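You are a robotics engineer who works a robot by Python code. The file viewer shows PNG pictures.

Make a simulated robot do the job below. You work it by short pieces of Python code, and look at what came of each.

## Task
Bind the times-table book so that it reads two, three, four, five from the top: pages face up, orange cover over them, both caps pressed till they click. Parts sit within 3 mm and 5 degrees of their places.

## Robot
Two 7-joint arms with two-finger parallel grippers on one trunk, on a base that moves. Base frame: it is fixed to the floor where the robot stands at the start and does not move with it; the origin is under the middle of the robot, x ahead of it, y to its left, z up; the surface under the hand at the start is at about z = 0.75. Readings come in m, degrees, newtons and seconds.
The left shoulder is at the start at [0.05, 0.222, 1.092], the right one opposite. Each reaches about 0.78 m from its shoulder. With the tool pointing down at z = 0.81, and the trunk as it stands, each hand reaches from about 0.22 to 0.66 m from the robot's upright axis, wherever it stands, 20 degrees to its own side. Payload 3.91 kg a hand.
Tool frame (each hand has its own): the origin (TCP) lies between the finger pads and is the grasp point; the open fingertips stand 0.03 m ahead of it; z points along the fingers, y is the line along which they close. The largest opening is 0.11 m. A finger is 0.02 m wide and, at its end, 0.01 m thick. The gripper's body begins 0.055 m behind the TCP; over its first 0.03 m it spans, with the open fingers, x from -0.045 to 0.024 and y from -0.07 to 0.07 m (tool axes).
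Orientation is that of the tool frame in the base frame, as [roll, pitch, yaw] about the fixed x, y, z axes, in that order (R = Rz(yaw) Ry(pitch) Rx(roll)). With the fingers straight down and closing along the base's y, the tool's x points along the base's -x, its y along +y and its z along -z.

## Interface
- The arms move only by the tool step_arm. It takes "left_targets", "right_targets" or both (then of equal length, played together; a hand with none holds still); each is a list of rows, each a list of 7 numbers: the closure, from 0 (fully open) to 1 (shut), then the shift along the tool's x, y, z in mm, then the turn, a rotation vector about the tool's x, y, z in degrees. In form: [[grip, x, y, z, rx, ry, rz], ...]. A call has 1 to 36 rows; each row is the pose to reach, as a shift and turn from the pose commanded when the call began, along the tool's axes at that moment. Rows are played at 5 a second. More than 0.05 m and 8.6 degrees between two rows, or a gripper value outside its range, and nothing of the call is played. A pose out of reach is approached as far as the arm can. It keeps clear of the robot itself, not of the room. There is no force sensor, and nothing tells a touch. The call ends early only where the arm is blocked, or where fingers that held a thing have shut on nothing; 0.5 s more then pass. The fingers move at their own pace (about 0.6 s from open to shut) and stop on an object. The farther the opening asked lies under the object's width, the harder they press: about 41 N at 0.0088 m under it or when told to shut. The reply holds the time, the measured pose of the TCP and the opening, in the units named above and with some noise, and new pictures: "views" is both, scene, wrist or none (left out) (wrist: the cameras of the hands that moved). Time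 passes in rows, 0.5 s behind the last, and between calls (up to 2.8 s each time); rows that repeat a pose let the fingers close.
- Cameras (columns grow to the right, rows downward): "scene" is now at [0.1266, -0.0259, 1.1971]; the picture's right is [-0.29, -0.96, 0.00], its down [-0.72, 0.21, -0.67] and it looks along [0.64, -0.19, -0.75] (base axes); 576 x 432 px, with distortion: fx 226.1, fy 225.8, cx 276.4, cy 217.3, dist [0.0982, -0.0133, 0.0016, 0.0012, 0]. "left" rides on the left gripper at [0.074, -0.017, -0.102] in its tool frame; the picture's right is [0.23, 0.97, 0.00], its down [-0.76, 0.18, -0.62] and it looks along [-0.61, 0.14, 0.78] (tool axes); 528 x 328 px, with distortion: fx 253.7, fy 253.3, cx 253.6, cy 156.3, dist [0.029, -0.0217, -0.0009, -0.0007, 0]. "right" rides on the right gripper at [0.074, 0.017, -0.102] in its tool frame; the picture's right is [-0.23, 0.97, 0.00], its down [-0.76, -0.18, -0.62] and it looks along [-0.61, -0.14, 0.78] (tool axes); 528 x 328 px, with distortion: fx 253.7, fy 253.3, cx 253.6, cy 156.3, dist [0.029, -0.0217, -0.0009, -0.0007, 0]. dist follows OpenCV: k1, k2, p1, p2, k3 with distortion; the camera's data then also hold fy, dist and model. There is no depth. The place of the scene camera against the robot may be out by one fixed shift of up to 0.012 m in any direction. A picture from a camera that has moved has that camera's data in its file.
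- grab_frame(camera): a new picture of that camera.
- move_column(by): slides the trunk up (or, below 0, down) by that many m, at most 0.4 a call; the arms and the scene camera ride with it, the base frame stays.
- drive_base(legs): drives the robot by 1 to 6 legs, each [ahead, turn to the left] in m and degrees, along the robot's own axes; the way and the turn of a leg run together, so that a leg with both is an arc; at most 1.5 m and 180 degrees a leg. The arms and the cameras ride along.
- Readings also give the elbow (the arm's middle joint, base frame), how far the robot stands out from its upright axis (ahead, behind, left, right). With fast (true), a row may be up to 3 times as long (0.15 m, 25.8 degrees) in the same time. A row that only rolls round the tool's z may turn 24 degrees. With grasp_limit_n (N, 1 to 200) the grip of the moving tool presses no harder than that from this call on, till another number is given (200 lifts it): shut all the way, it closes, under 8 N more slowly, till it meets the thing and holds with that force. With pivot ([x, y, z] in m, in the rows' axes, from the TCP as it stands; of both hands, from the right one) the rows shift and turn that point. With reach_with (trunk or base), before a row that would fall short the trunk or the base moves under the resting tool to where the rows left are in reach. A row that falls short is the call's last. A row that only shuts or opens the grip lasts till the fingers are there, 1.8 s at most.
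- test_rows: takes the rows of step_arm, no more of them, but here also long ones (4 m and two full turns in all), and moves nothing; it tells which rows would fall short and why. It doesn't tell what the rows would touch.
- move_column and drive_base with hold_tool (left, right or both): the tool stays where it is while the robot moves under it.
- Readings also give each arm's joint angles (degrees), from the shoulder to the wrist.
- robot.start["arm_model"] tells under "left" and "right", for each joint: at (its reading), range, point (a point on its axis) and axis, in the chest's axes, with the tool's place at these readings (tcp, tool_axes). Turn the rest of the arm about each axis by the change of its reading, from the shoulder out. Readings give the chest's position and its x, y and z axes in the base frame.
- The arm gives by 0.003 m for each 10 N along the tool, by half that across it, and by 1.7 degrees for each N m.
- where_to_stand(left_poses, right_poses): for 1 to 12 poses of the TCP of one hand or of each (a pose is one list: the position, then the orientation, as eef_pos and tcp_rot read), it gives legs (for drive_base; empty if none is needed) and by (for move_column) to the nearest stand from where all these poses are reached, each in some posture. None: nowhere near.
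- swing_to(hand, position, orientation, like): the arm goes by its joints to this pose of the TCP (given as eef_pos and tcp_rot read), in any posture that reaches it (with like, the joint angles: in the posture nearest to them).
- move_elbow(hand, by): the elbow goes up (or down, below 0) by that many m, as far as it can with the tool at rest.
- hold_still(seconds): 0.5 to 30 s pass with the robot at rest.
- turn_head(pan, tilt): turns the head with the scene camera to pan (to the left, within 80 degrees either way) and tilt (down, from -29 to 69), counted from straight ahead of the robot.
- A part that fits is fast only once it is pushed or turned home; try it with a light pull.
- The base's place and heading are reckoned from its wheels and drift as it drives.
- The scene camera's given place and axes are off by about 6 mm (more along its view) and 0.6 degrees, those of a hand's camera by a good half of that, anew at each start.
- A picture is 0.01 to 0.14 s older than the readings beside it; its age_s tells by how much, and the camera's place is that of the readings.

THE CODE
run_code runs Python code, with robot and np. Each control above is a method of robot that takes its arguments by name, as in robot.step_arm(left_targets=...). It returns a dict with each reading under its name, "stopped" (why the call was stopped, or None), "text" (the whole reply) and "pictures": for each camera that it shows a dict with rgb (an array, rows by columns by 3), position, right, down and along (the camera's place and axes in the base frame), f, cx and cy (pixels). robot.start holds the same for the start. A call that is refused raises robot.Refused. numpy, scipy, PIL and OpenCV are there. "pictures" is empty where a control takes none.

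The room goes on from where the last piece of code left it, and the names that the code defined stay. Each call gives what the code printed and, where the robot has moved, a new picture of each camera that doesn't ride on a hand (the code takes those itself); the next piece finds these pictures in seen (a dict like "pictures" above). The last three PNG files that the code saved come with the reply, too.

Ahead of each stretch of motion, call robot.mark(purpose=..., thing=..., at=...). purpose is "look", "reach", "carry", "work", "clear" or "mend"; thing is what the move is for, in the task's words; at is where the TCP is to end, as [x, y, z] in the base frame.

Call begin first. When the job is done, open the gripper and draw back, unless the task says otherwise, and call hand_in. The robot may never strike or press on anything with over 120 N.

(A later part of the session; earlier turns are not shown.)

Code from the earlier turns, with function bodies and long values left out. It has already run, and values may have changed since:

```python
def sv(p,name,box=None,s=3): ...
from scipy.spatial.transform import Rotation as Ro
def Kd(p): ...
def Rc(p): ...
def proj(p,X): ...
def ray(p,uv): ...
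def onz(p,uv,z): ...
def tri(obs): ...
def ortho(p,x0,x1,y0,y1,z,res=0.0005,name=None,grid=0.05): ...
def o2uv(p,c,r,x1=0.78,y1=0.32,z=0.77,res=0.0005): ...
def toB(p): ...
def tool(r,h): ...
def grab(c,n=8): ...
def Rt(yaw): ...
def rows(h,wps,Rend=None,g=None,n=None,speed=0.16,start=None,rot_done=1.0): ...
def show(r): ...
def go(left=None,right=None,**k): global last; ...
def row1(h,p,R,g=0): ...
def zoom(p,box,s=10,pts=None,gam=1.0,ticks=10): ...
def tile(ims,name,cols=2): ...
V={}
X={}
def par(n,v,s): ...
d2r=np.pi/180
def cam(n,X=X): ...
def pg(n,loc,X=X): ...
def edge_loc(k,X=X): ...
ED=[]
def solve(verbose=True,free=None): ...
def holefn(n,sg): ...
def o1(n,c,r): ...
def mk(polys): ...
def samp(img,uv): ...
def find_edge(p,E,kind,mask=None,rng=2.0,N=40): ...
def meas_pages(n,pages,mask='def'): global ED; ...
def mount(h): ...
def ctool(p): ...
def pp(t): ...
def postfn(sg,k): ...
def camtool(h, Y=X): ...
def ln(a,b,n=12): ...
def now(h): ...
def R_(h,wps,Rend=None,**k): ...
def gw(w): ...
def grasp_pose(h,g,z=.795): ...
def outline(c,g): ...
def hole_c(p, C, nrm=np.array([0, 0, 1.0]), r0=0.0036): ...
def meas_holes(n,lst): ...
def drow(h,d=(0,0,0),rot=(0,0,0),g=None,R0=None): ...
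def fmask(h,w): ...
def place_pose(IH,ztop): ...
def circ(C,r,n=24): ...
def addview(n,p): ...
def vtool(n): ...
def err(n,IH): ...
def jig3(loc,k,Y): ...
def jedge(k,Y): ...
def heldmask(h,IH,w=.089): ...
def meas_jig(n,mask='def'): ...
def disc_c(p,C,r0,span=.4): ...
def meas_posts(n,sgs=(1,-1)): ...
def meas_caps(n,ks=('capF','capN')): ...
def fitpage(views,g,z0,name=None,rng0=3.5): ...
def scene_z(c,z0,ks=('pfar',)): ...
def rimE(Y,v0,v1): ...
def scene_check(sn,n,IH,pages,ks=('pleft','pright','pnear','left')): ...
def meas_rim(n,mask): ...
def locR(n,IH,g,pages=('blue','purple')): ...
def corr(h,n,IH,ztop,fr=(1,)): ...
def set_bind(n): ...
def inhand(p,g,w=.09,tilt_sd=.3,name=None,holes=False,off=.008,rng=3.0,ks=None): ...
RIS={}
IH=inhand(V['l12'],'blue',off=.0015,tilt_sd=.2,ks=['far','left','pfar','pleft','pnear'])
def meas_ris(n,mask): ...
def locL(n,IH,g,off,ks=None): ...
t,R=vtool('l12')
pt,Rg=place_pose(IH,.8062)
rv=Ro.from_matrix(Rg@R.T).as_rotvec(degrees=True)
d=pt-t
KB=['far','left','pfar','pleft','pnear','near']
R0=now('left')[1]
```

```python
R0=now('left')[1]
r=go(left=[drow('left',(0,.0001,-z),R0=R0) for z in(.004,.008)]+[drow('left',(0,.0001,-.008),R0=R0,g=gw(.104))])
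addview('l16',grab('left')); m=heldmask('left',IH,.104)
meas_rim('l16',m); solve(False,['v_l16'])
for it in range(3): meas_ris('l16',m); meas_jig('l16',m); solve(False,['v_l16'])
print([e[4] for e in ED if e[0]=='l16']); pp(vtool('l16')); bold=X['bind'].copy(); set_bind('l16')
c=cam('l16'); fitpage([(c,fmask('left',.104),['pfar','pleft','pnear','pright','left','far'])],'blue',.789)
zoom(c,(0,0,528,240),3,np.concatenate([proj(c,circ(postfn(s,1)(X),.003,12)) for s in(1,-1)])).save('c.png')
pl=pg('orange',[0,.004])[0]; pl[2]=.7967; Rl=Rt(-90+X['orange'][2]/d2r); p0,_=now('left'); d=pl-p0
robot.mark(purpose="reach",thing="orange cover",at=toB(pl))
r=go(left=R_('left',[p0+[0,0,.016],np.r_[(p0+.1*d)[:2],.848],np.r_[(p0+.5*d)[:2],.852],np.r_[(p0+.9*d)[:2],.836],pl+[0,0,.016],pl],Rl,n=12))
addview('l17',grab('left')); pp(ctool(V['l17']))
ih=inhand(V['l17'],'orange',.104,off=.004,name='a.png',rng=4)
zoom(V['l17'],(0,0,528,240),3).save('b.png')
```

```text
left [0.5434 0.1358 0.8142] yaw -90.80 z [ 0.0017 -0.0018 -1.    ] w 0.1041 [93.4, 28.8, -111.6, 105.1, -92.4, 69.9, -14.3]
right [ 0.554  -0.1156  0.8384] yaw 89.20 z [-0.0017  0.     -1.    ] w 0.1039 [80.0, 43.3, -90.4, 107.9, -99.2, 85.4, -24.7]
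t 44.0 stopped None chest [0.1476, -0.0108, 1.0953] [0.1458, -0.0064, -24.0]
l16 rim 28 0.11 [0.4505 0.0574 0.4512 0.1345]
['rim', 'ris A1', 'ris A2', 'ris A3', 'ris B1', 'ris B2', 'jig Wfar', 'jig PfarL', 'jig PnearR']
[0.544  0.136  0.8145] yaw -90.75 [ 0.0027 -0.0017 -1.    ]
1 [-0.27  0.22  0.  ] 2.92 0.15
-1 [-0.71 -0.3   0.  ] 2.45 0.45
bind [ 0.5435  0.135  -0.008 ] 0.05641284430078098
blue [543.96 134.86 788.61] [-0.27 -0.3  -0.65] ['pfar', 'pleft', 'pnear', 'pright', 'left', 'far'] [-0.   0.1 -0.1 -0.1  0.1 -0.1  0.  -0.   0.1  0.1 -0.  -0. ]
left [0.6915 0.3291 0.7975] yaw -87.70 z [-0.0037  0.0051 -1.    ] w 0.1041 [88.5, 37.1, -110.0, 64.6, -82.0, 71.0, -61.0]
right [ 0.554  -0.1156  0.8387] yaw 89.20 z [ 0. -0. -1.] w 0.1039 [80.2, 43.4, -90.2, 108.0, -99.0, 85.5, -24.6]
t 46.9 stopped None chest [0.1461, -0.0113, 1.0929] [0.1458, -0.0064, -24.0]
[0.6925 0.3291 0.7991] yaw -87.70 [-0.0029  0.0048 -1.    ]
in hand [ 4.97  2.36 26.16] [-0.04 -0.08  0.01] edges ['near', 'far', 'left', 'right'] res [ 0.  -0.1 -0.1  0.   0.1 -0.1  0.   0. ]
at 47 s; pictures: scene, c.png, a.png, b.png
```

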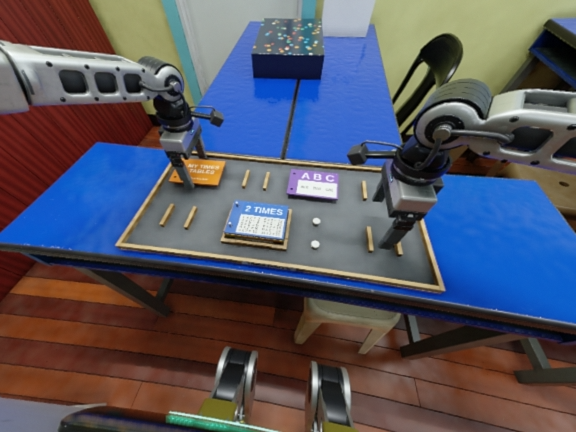

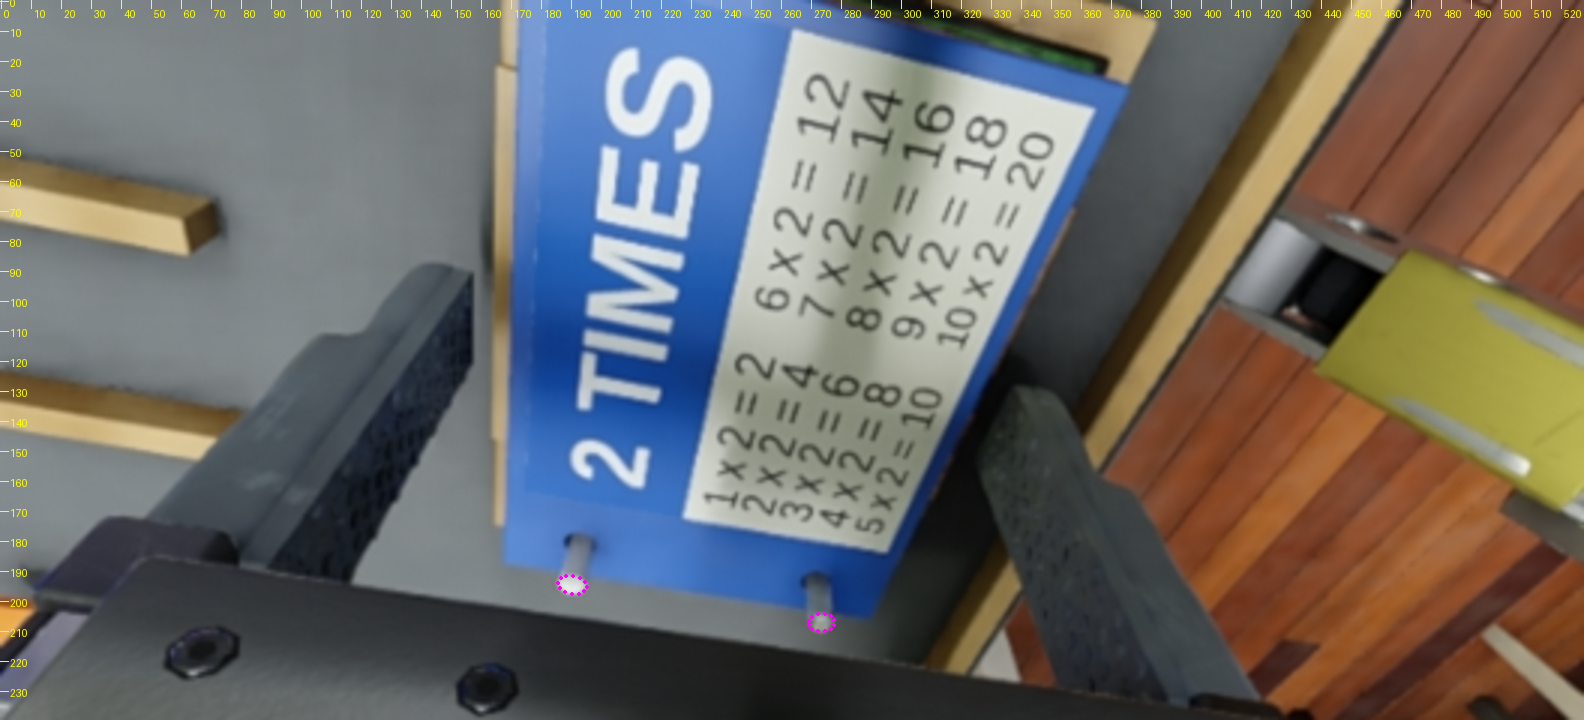

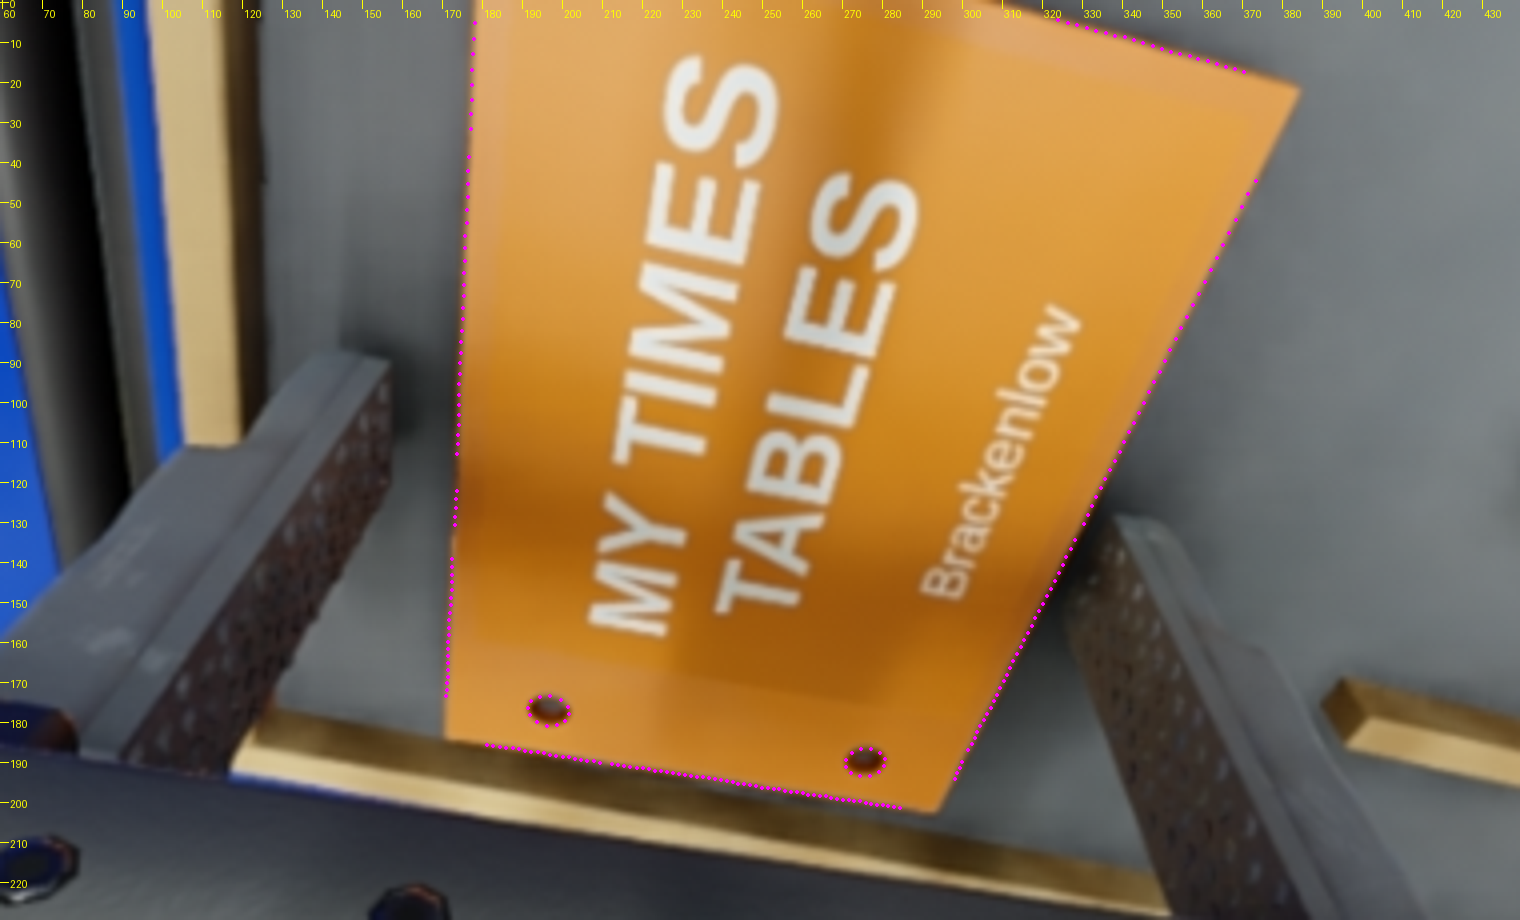

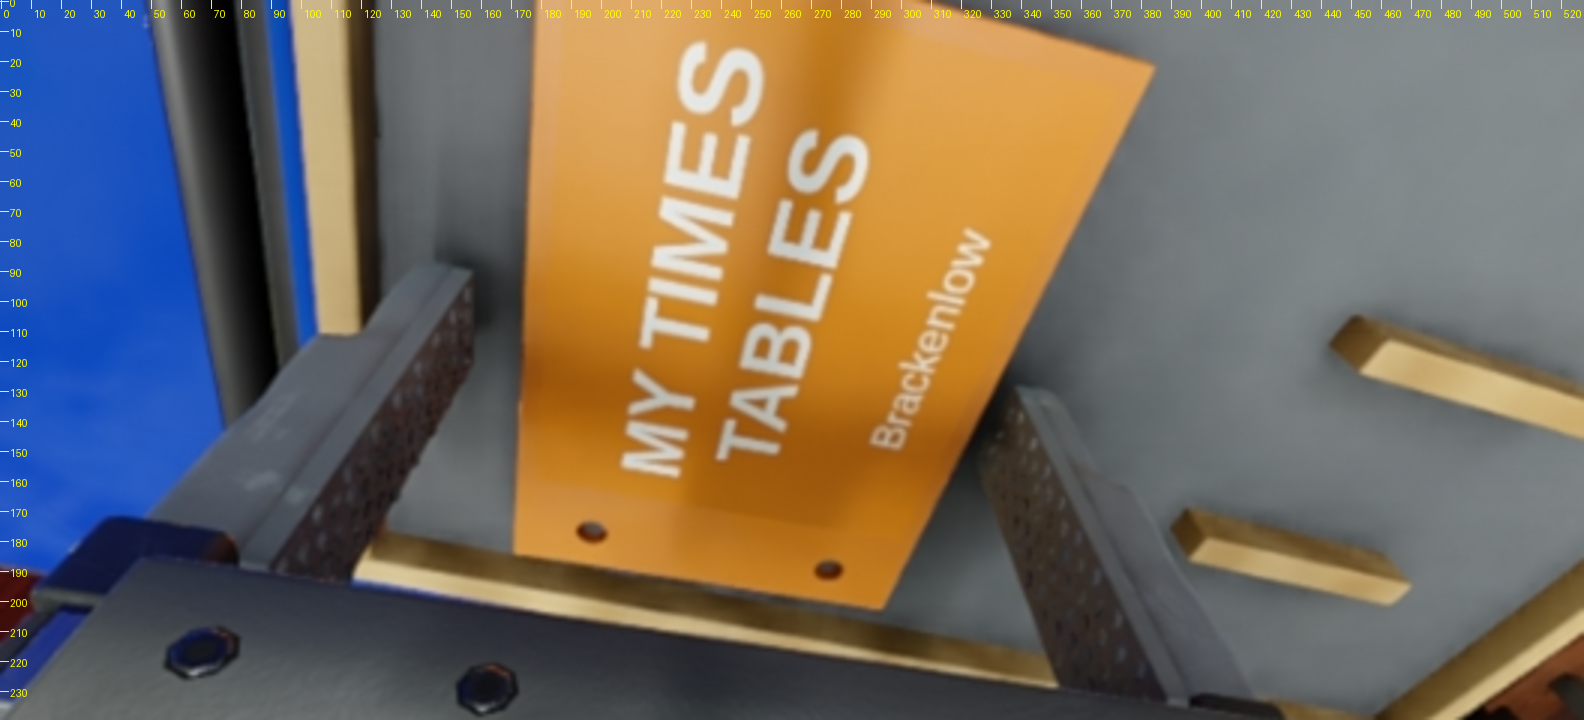

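```python
X['bind']=bold.copy(); c=cam('l16')
zoom(c,(175,170,295,220),12,np.concatenate([proj(c,circ(postfn(s,1)(X),.003,12)) for s in(1,-1)])).save('c.png')
robot.mark(purpose="reach",thing="orange cover",at=toB(pl))
r=go(left=[drow('left',(-.002,0,-.0011),g=gw(.098)),drow('left',(-.002,0,-.0011),g=gw(.078))],grasp_limit_n=20)
assert .086<r['left_gripper_width']<.091
HO=grab('left'); IH=inhand(HO,'orange',off=.005,tilt_sd=.2,name='a.png')
pt,Rg=place_pose(IH,.8095); p0,_=now('left'); d=pt-p0
robot.mark(purpose="carry",thing="orange cover",at=toB(pt))
w=[p0+[0,0,.015],np.r_[(p0+.15*d)[:2],.838],np.r_[(p0+.55*d)[:2],.848],np.r_[(p0+.96*d)[:2],.843],pt]
r=go(left=R_('left',w,Rg,n=12))
KO=['far','left','near','right']
locL('l18',IH,'orange',.005,KO)
```

```text
left [0.69   0.3281 0.7965] yaw -87.70 z [-0.002   0.0052 -1.    ] w 0.0892 [88.5, 37.6, -110.1, 65.5, -82.3, 70.7, -60.4]
right [ 0.5541 -0.1155  0.8384] yaw 89.20 z [-0.0017  0.     -1.    ] w 0.1039 [80.1, 43.4, -90.2, 108.0, -99.0, 85.5, -24.7]
t 47.9 stopped None chest [0.1462, -0.0114, 1.0928] [0.1458, -0.0064, -24.0]
in hand [ 4.66  0.21 24.54] [-0.04  0.    0.  ] edges ['near', 'far', 'left', 'right'] res [-0. -0. -0. -0.  0.  0.  0. -0.]
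left [0.5433 0.1407 0.8348] yaw -91.10 z [-0.0017  0.     -1.    ] w 0.0892 [96.1, 30.1, -110.3, 106.6, -89.7, 71.9, -15.1]
right [ 0.5542 -0.1156  0.8383] yaw 89.20 z [-0.0017  0.     -1.    ] w 0.1039 [80.3, 43.4, -90.2, 108.1, -98.9, 85.7, -24.6]
t 50.7 stopped None chest [0.1465, -0.0114, 1.0917] [0.1458, -0.0064, -24.0]
[0.5434 0.1394 0.8346] yaw -90.97 [-0.0006 -0.0025 -1.    ]
l18 rim 30 0.11 [0.4506 0.0638 0.4513 0.1492]
['rim', 'ris A1', 'ris A2', 'ris A3', 'ris B1', 'ris B2']
in hand [ 4.78  0.2  24.52] [-0.11 -0.01 -0.02] edges ['far', 'left', 'near', 'right'] res [ 0.  -0.   0.  -0.   0.  -0.  -0.1  0.1]
[0.5437 0.1392 0.8344] yaw -90.98 [ 0.0002 -0.0023 -1.    ]
post - hole bottom 1 [ 0.12  0.53 -5.09]
post - hole bottom -1 [ 0.12  0.54 -5.08]
(array([ 0.0001,  0.0005, -0.0051]), np.float64(-0.007857321237189038))
at 51 s; pictures: scene, c.png, a.png, b.png
```

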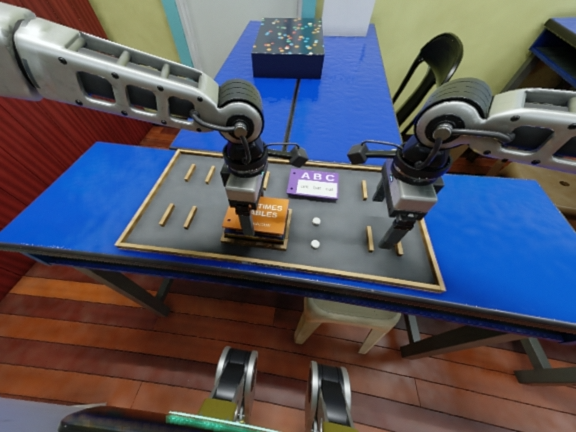

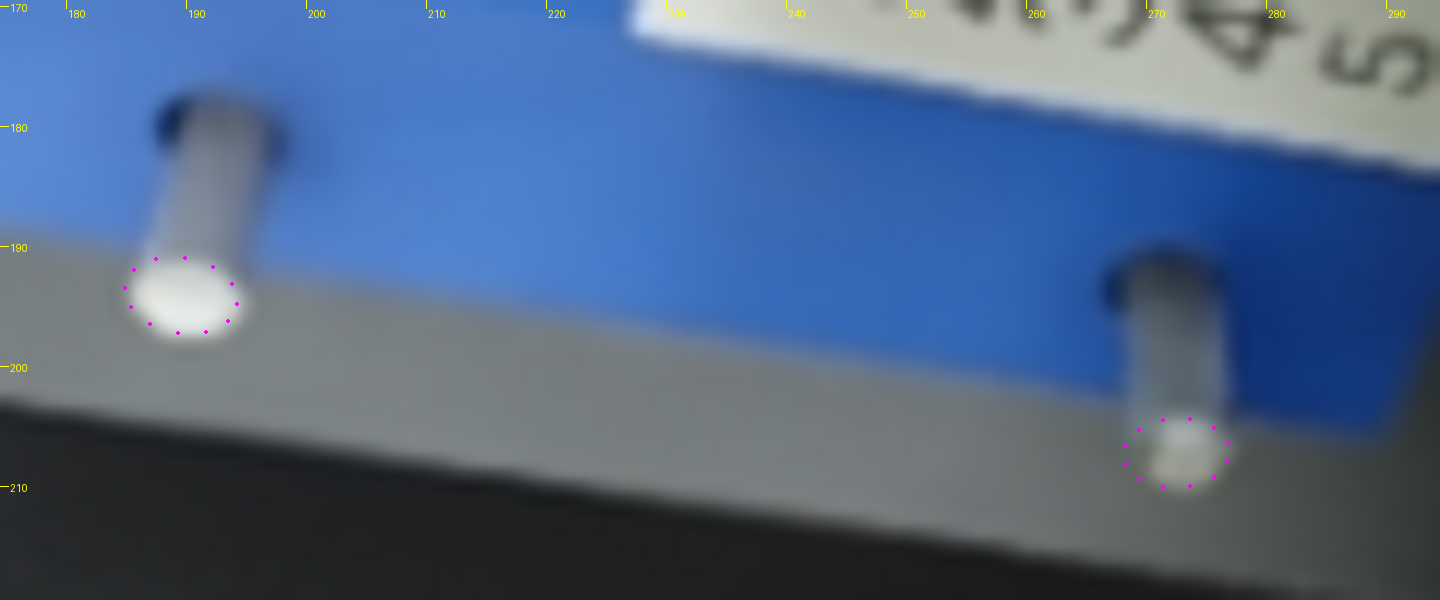

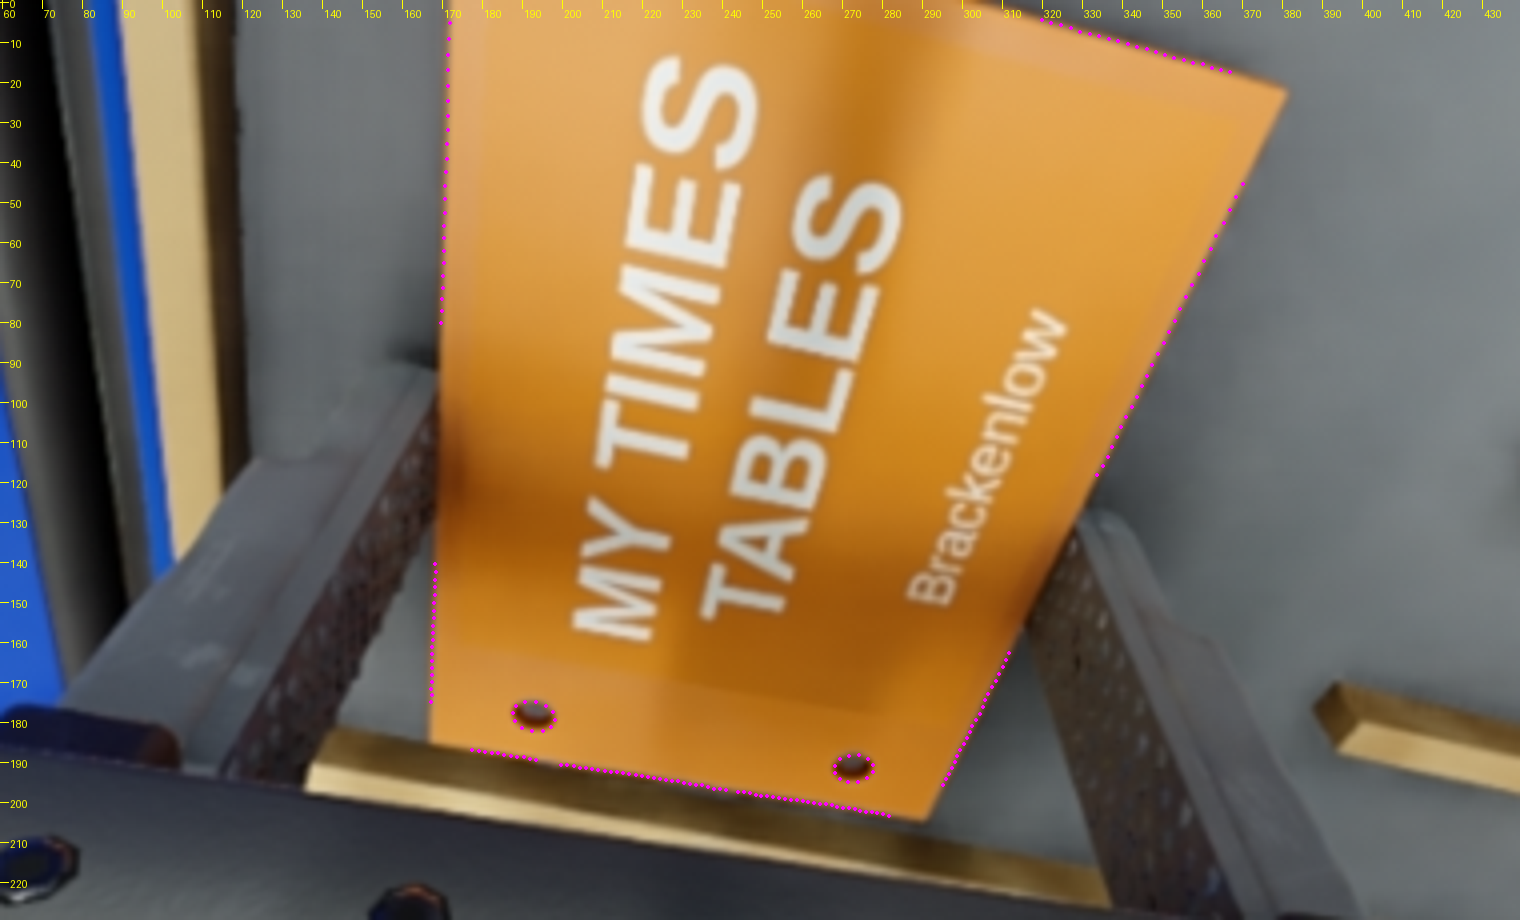

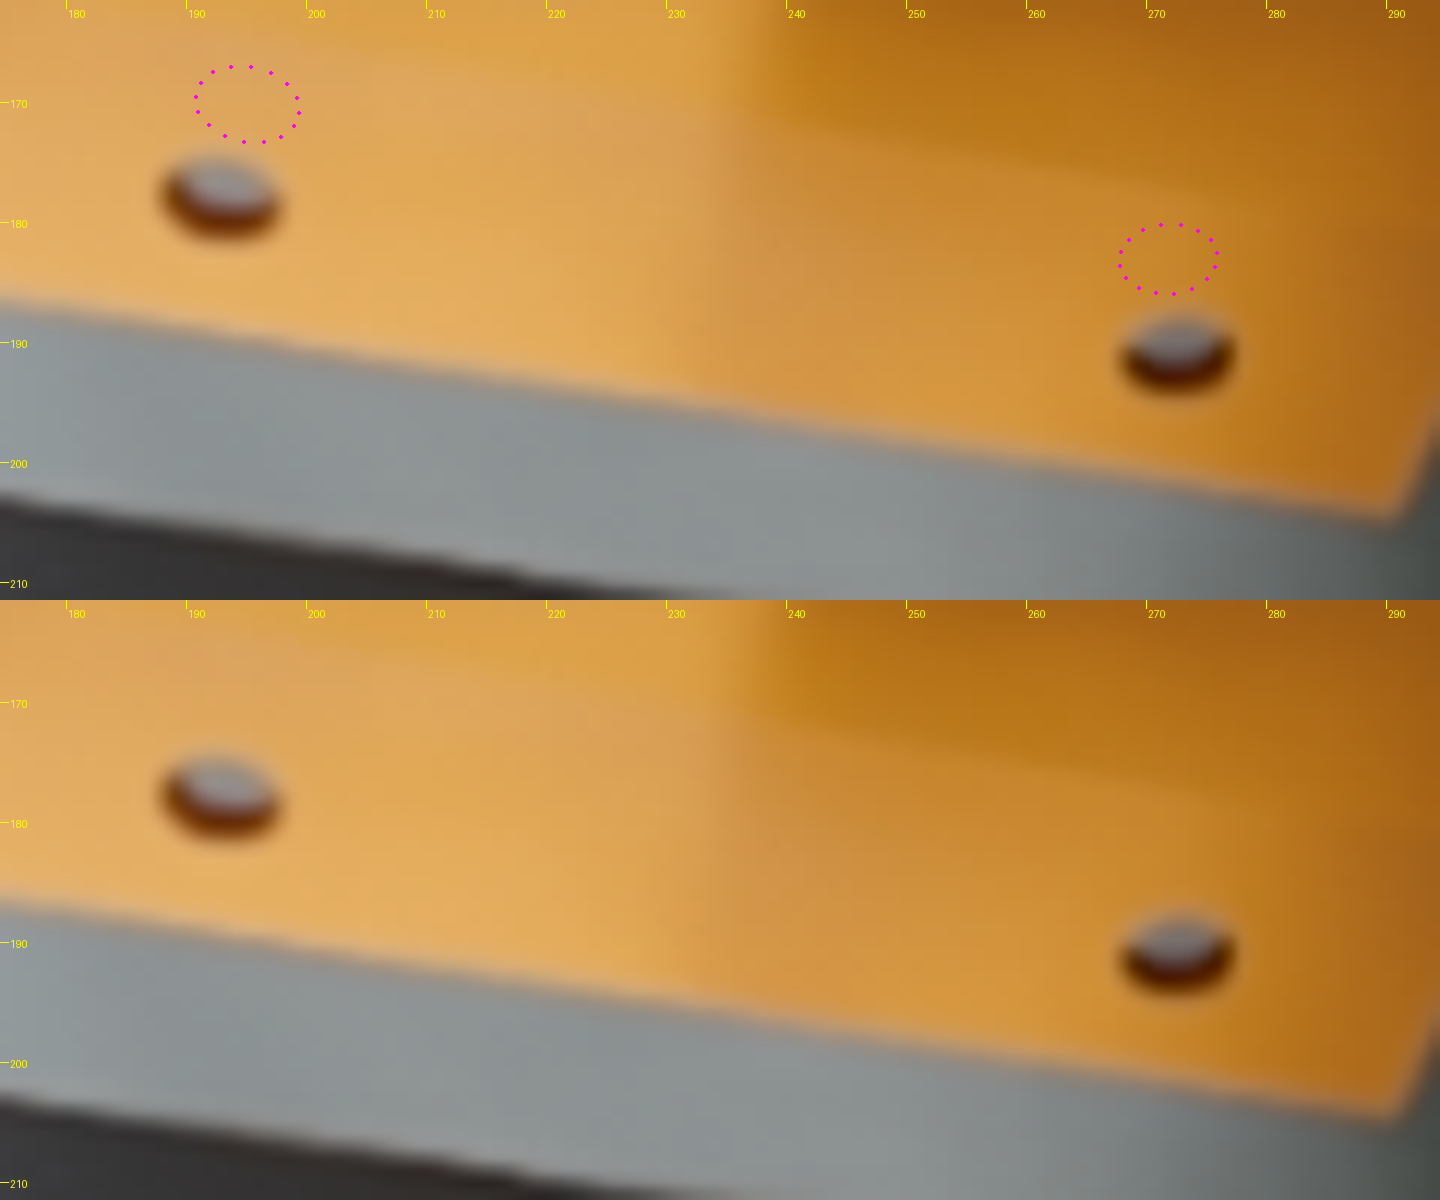

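```python
X['bind']=bold+[-.00022,.00012,0]
robot.mark(purpose="carry",thing="orange cover",at=toB([.5435,.1397,.819]))
r=go(left=[drow('left',(-.0003,.0005,-.0044))])
locL('l19',IH,'orange',.005,KO)
```

```text
left [0.5419 0.141  0.8311] yaw -91.10 z [-0.0017  0.     -1.    ] w 0.0892 [95.6, 30.3, -110.6, 106.8, -90.3, 71.5, -14.9]
right [ 0.5541 -0.1155  0.8384] yaw 89.20 z [-0.0017  0.     -1.    ] w 0.1039 [80.3, 43.4, -90.2, 108.1, -98.9, 85.7, -24.6]
t 51.3 stopped None chest [0.1465, -0.0113, 1.0918] [0.1458, -0.0064, -24.0]
[0.5431 0.1407 0.8295] yaw -90.94 [-0.0004 -0.0017 -1.    ]
l19 rim 30 0.1 [0.4525 0.065  0.4533 0.1476]
['rim', 'ris A1', 'ris A2', 'ris A3', 'ris B1', 'ris B2']
in hand [ 4.72 -0.42 23.52] [-1.08  0.38  0.49] edges ['far', 'left', 'near', 'right'] res [ 0.1 -0.1 -0.  -0.  -0.   0.  -0.3  0.3]
[0.5424 0.1405 0.8304] yaw -90.94 [-0.0006 -0.0013 -1.    ]
post - hole bottom 1 [ 1.27 -0.71 -1.08]
post - hole bottom -1 [ 1.27 -0.66 -1.11]
(array([ 0.0013, -0.0007, -0.0011]), np.float64(-0.048453438902755046))
at 51 s; pictures: scene, b.png
```

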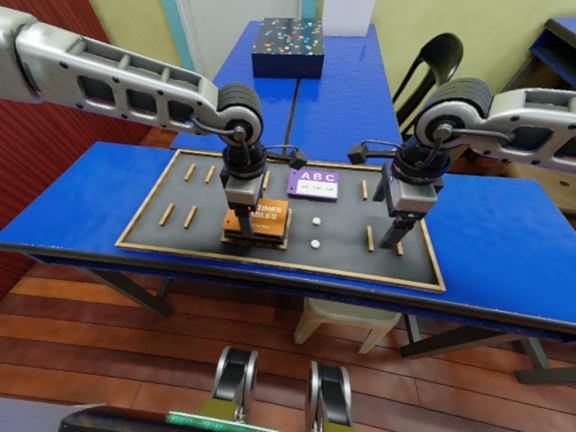

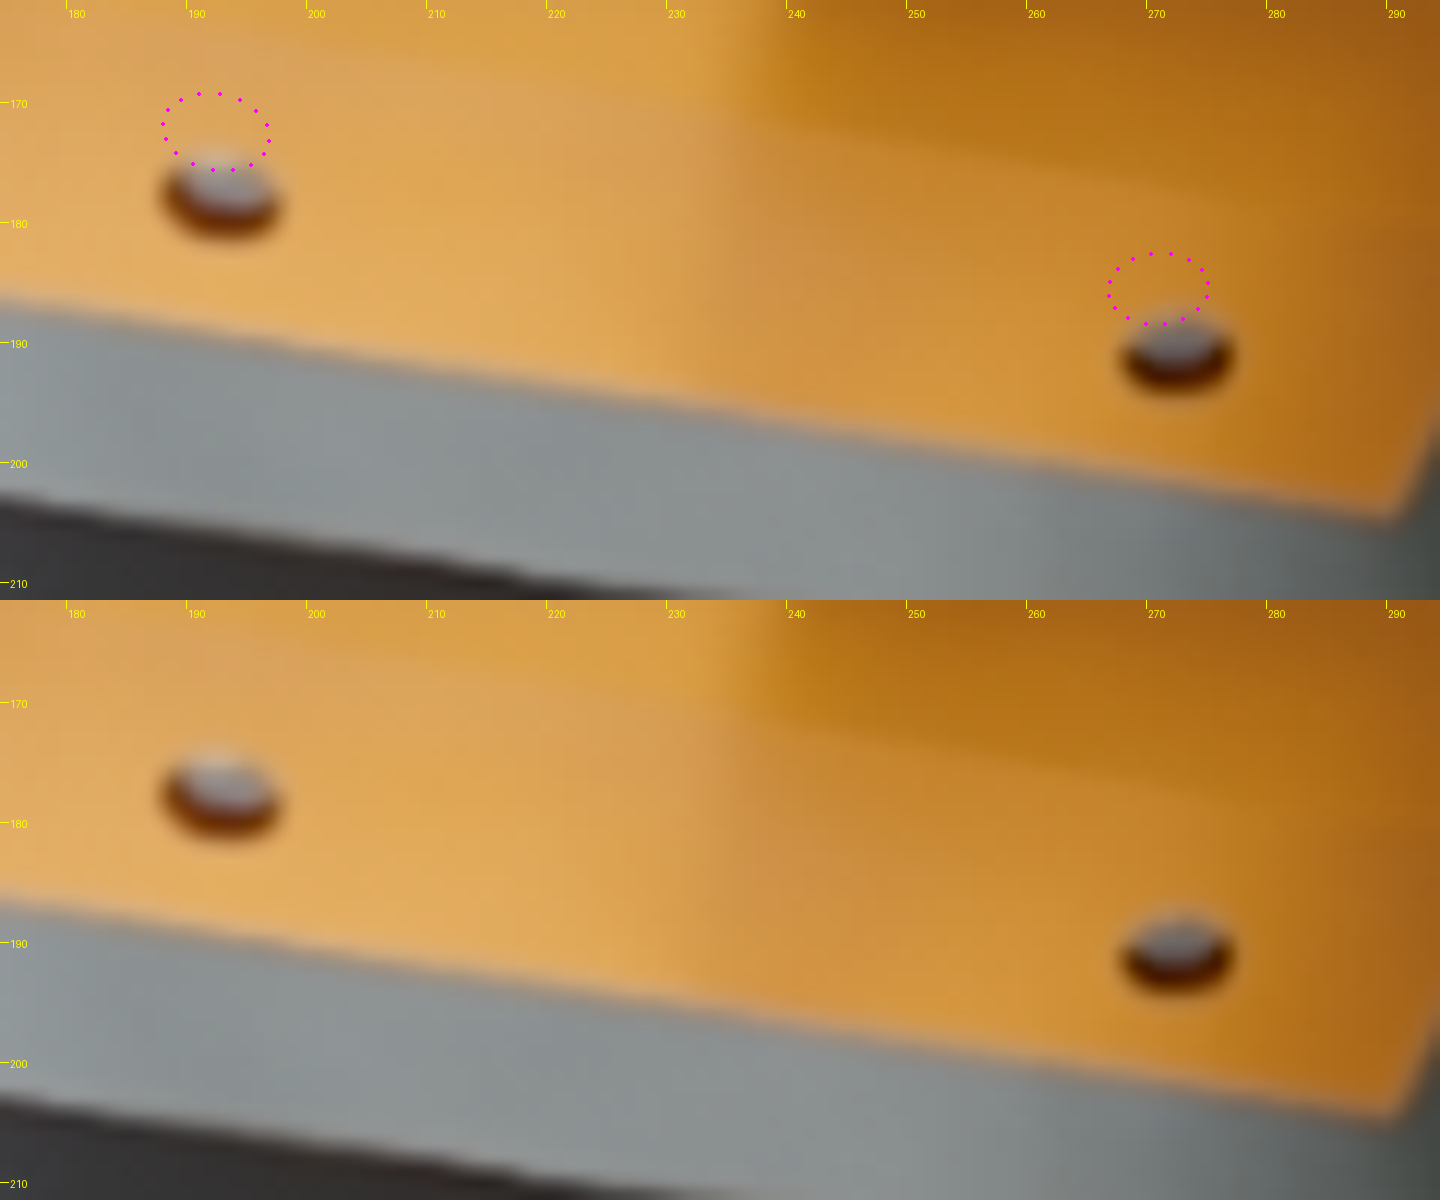

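```python
r=go(left=[drow('left',(.0009,-.0005,-.0006))])
locL('l20',IH,'orange',.005,KO)
```

```text
left [0.5441 0.1414 0.8308] yaw -91.10 z [-0.0017  0.     -1.    ] w 0.0892 [95.5, 30.3, -110.6, 106.6, -90.3, 71.5, -15.1]
right [ 0.5541 -0.1157  0.8384] yaw 89.20 z [-0.0017  0.     -1.    ] w 0.1039 [80.3, 43.4, -90.2, 108.1, -98.9, 85.7, -24.6]
t 51.8 stopped None chest [0.1464, -0.0114, 1.0918] [0.1458, -0.0064, -24.0]
[0.5444 0.141  0.8305] yaw -90.98 [-0.0006 -0.0002 -1.    ]
l20 rim 29 0.08 [0.4517 0.0652 0.4523 0.1506]
['rim', 'ris A1', 'ris A2', 'ris A3', 'ris B1', 'ris B2']
in hand [ 4.71 -0.07 24.07] [-0.6   0.19  0.28] edges ['far', 'left', 'near', 'right'] res [ 0.1 -0.1 -0.  -0.  -0.   0.1 -0.2  0.2]
[0.5434 0.1405 0.8299] yaw -90.98 [-0.0008 -0.0004 -1.    ]
post - hole bottom 1 [ 0.23 -0.65 -0.58]
post - hole bottom -1 [ 0.23 -0.64 -0.63]
(array([ 0.0002, -0.0006, -0.0006]), np.float64(-0.013886511846144015))
at 52 s; pictures: scene, b.png
```

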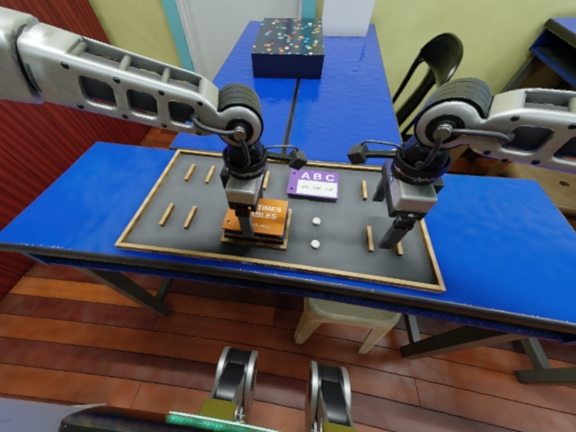

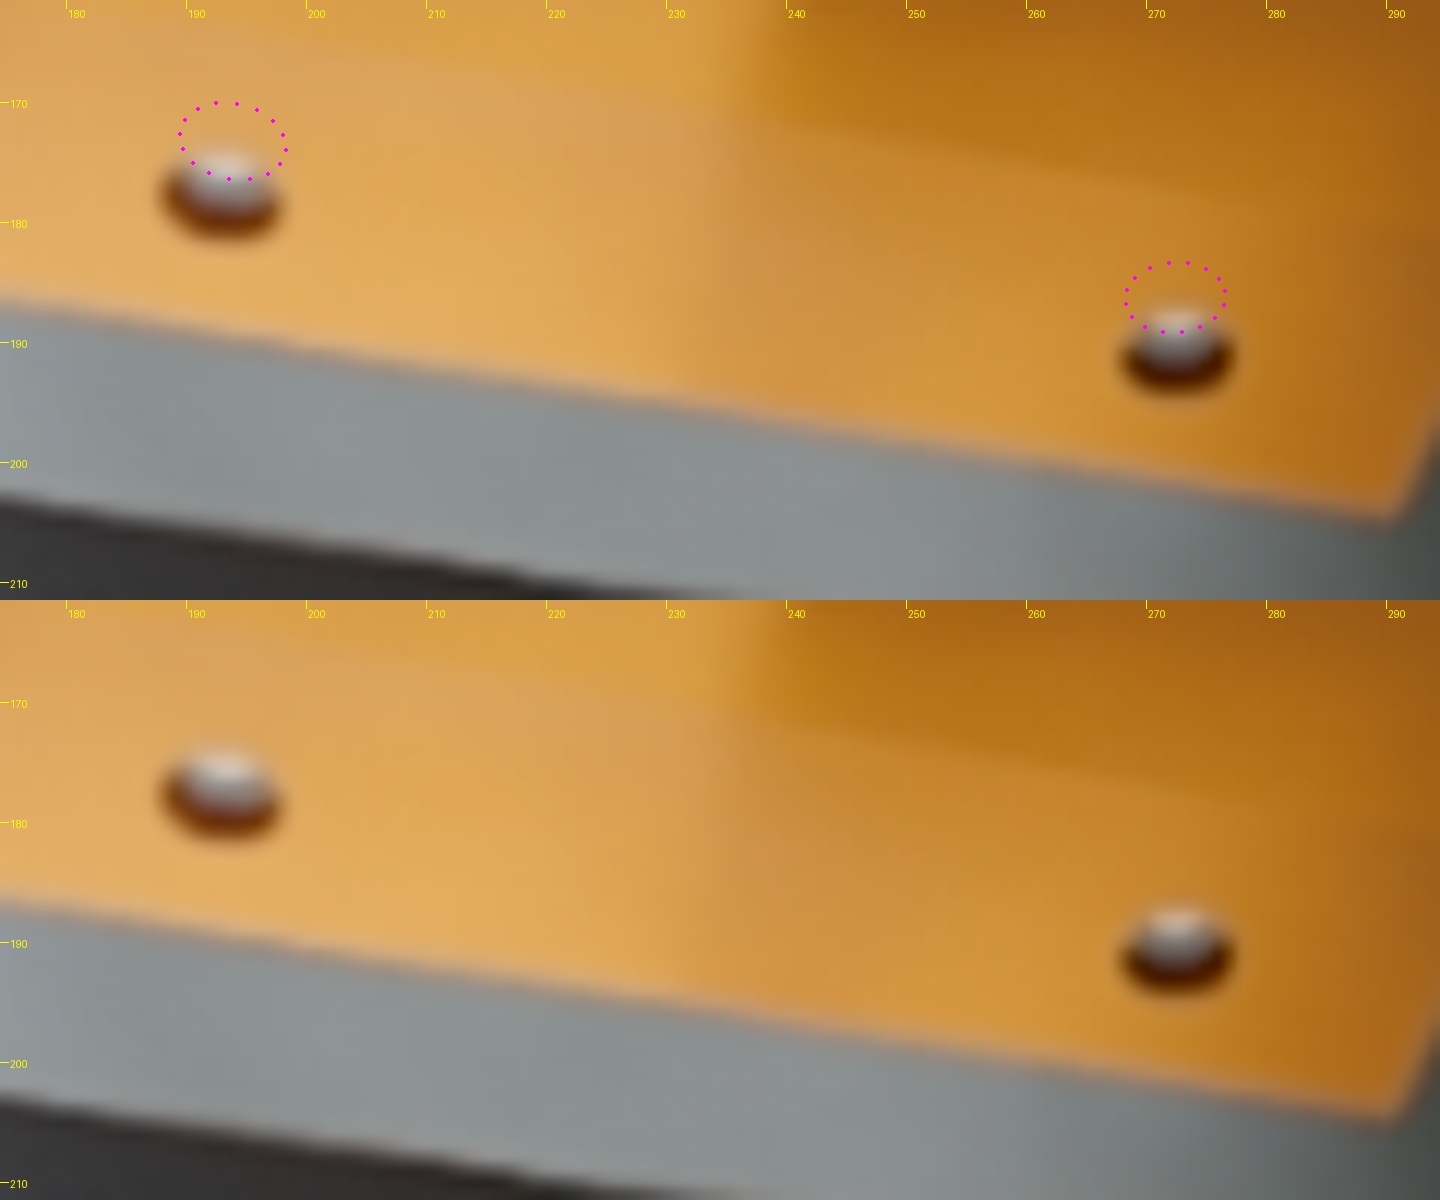

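```python
R0=now('left')[1]
r=go(left=[drow('left',(.0001,-.0006,-z),R0=R0) for z in(.0002,.0025,.0066)])
locL('l21',IH,'orange',.005,KO)
```

```text
left [0.5435 0.1392 0.8226] yaw -91.10 z [-0.0017  0.     -1.    ] w 0.0892 [94.7, 29.8, -110.9, 105.9, -91.0, 70.9, -15.1]
right [ 0.554  -0.1156  0.8384] yaw 89.20 z [-0.0017  0.     -1.    ] w 0.1039 [80.3, 43.4, -90.2, 108.1, -98.9, 85.7, -24.6]
t 52.9 stopped None chest [0.1464, -0.0113, 1.0917] [0.1458, -0.0064, -24.0]
[0.5437 0.1393 0.8232] yaw -91.02 [-0.0015 -0.0022 -1.    ]
l21 rim 29 0.11 [0.4505 0.0636 0.4516 0.1462]
['rim', 'ris A1', 'ris A2', 'ris A3', 'ris B1', 'ris B2']
in hand [ 4.72 -0.46 23.46] [-1.12  0.42  0.53] edges ['far', 'left', 'near', 'right'] res [ 0.1 -0.1 -0.   0.  -0.   0.  -0.2  0.2]
[0.544  0.1394 0.8229] yaw -91.00 [-0.0006 -0.0016 -1.    ]
post - hole bottom 1 [-0.43  0.51  6.38]
post - hole bottom -1 [-0.43  0.5   6.35]
(array([-0.0004,  0.0005,  0.0064]), np.float64(0.010988367063082425))
at 53 s; pictures: scene, b.png
```

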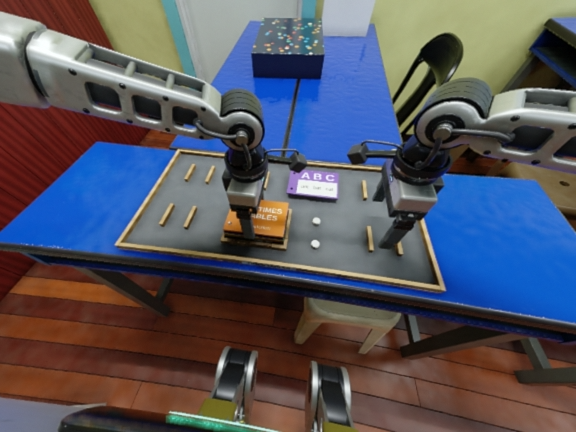

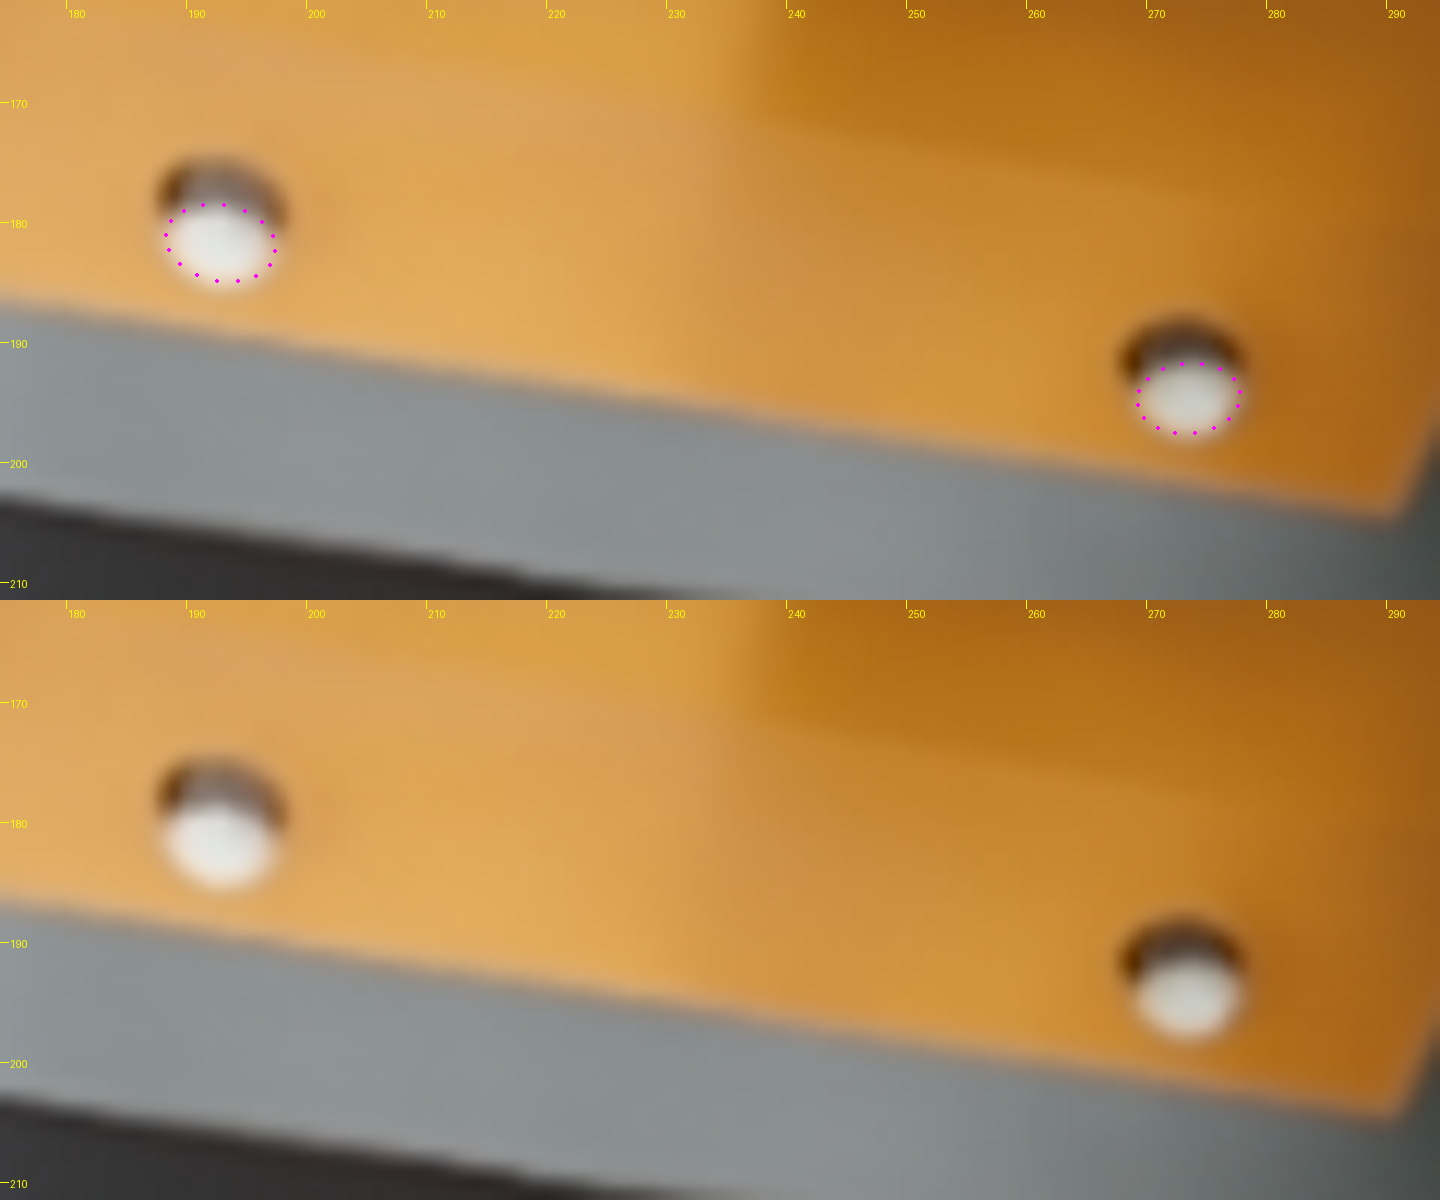

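```python
R0=now('left')[1]
r=go(left=[drow('left',(-.0003,.0004,-.0038),R0=R0),drow('left',(-.0003,.0004,-.0038),R0=R0,g=gw(.104))])
addview('l22',grab('left')); m=heldmask('left',IH,.104)
meas_rim('l22',m); solve(False,['v_l22'])
for it in range(3): meas_ris('l22',m); solve(False,['v_l22'])
pp(vtool('l22')); c=cam('l22'); COV=fitpage([(c,fmask('left',.104),['near','right','left','far'])],'orange',.793)
zoom(c,(175,170,295,220),12,np.concatenate([proj(c,circ(postfn(s,1)(X),.003,12)) for s in(1,-1)])).save('c.png')
p0,_=now('left'); restL=np.array([.54,.46,.92]); pr=np.r_[X['capF'][:2],.7888]; q0,_=now('right')
robot.mark(purpose="reach",thing="first cap (right hand); left hand draws clear",at=toB(pr))
r=go(left=R_('left',[p0+[0,.002,.02],p0+[0,.06,.05],restL],Rt(-91),n=12),
     right=R_('right',[np.r_[(.3*q0+.7*pr)[:2],.83],pr+[0,-.002,.018],pr],Rt(89.2),n=12,g=gw(.036)))
addview('r15',grab('right')); pp(ctool(V['r15'])); print(pr,X['capF'])
c=cam('r15'); zoom(c,(0,0,528,230),3,np.concatenate([proj(c,circ(X[k],.009)) for k in('capF','capN')]+[outline(c,'purple')])).save('a.png')
```

```text
left [0.543  0.1416 0.8198] yaw -91.10 z [-0.0017  0.     -1.    ] w 0.1042 [94.4, 30.0, -111.2, 106.2, -91.5, 70.7, -14.9]
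right [ 0.5541 -0.1155  0.8384] yaw 89.20 z [-0.0017  0.     -1.    ] w 0.1039 [80.3, 43.4, -90.2, 108.1, -98.9, 85.7, -24.6]
t 53.5 stopped None chest [0.1465, -0.0113, 1.0918] [0.1458, -0.0064, -24.0]
l22 rim 30 0.14 [0.4506 0.0651 0.453  0.233 ]
[0.5429 0.1403 0.8202] yaw -91.00 [ 0.0004 -0.0022 -1.    ]
orange [543.61 134.85 792.96] [-0.05 -0.15 -0.85] ['near', 'right', 'left', 'far'] [ 0.  -0.   0.1 -0.1  0.   0.   0.  -0. ]
left [0.539  0.4595 0.9187] yaw -91.10 z [-0.0018 -0.0017 -1.    ] w 0.1042 [111.1, 78.7, -110.9, 102.8, -85.9, 89.0, -67.3]
right [0.5698 0.0033 0.7873] yaw 89.10 z [-0.0035  0.0018 -1.    ] w 0.0361 [75.5, 20.5, -92.8, 91.5, -103.6, 82.5, -17.4]
t 56.4 stopped None chest [0.1464, -0.0114, 1.0917] [0.1458, -0.0064, -24.0]
[0.5694 0.0036 0.7873] yaw 89.16 [-0.0043  0.0026 -1.    ]
[0.5696 0.0046 0.7888] [0.5696 0.0046 0.7665]
at 56 s; pictures: scene, c.png, a.png
```

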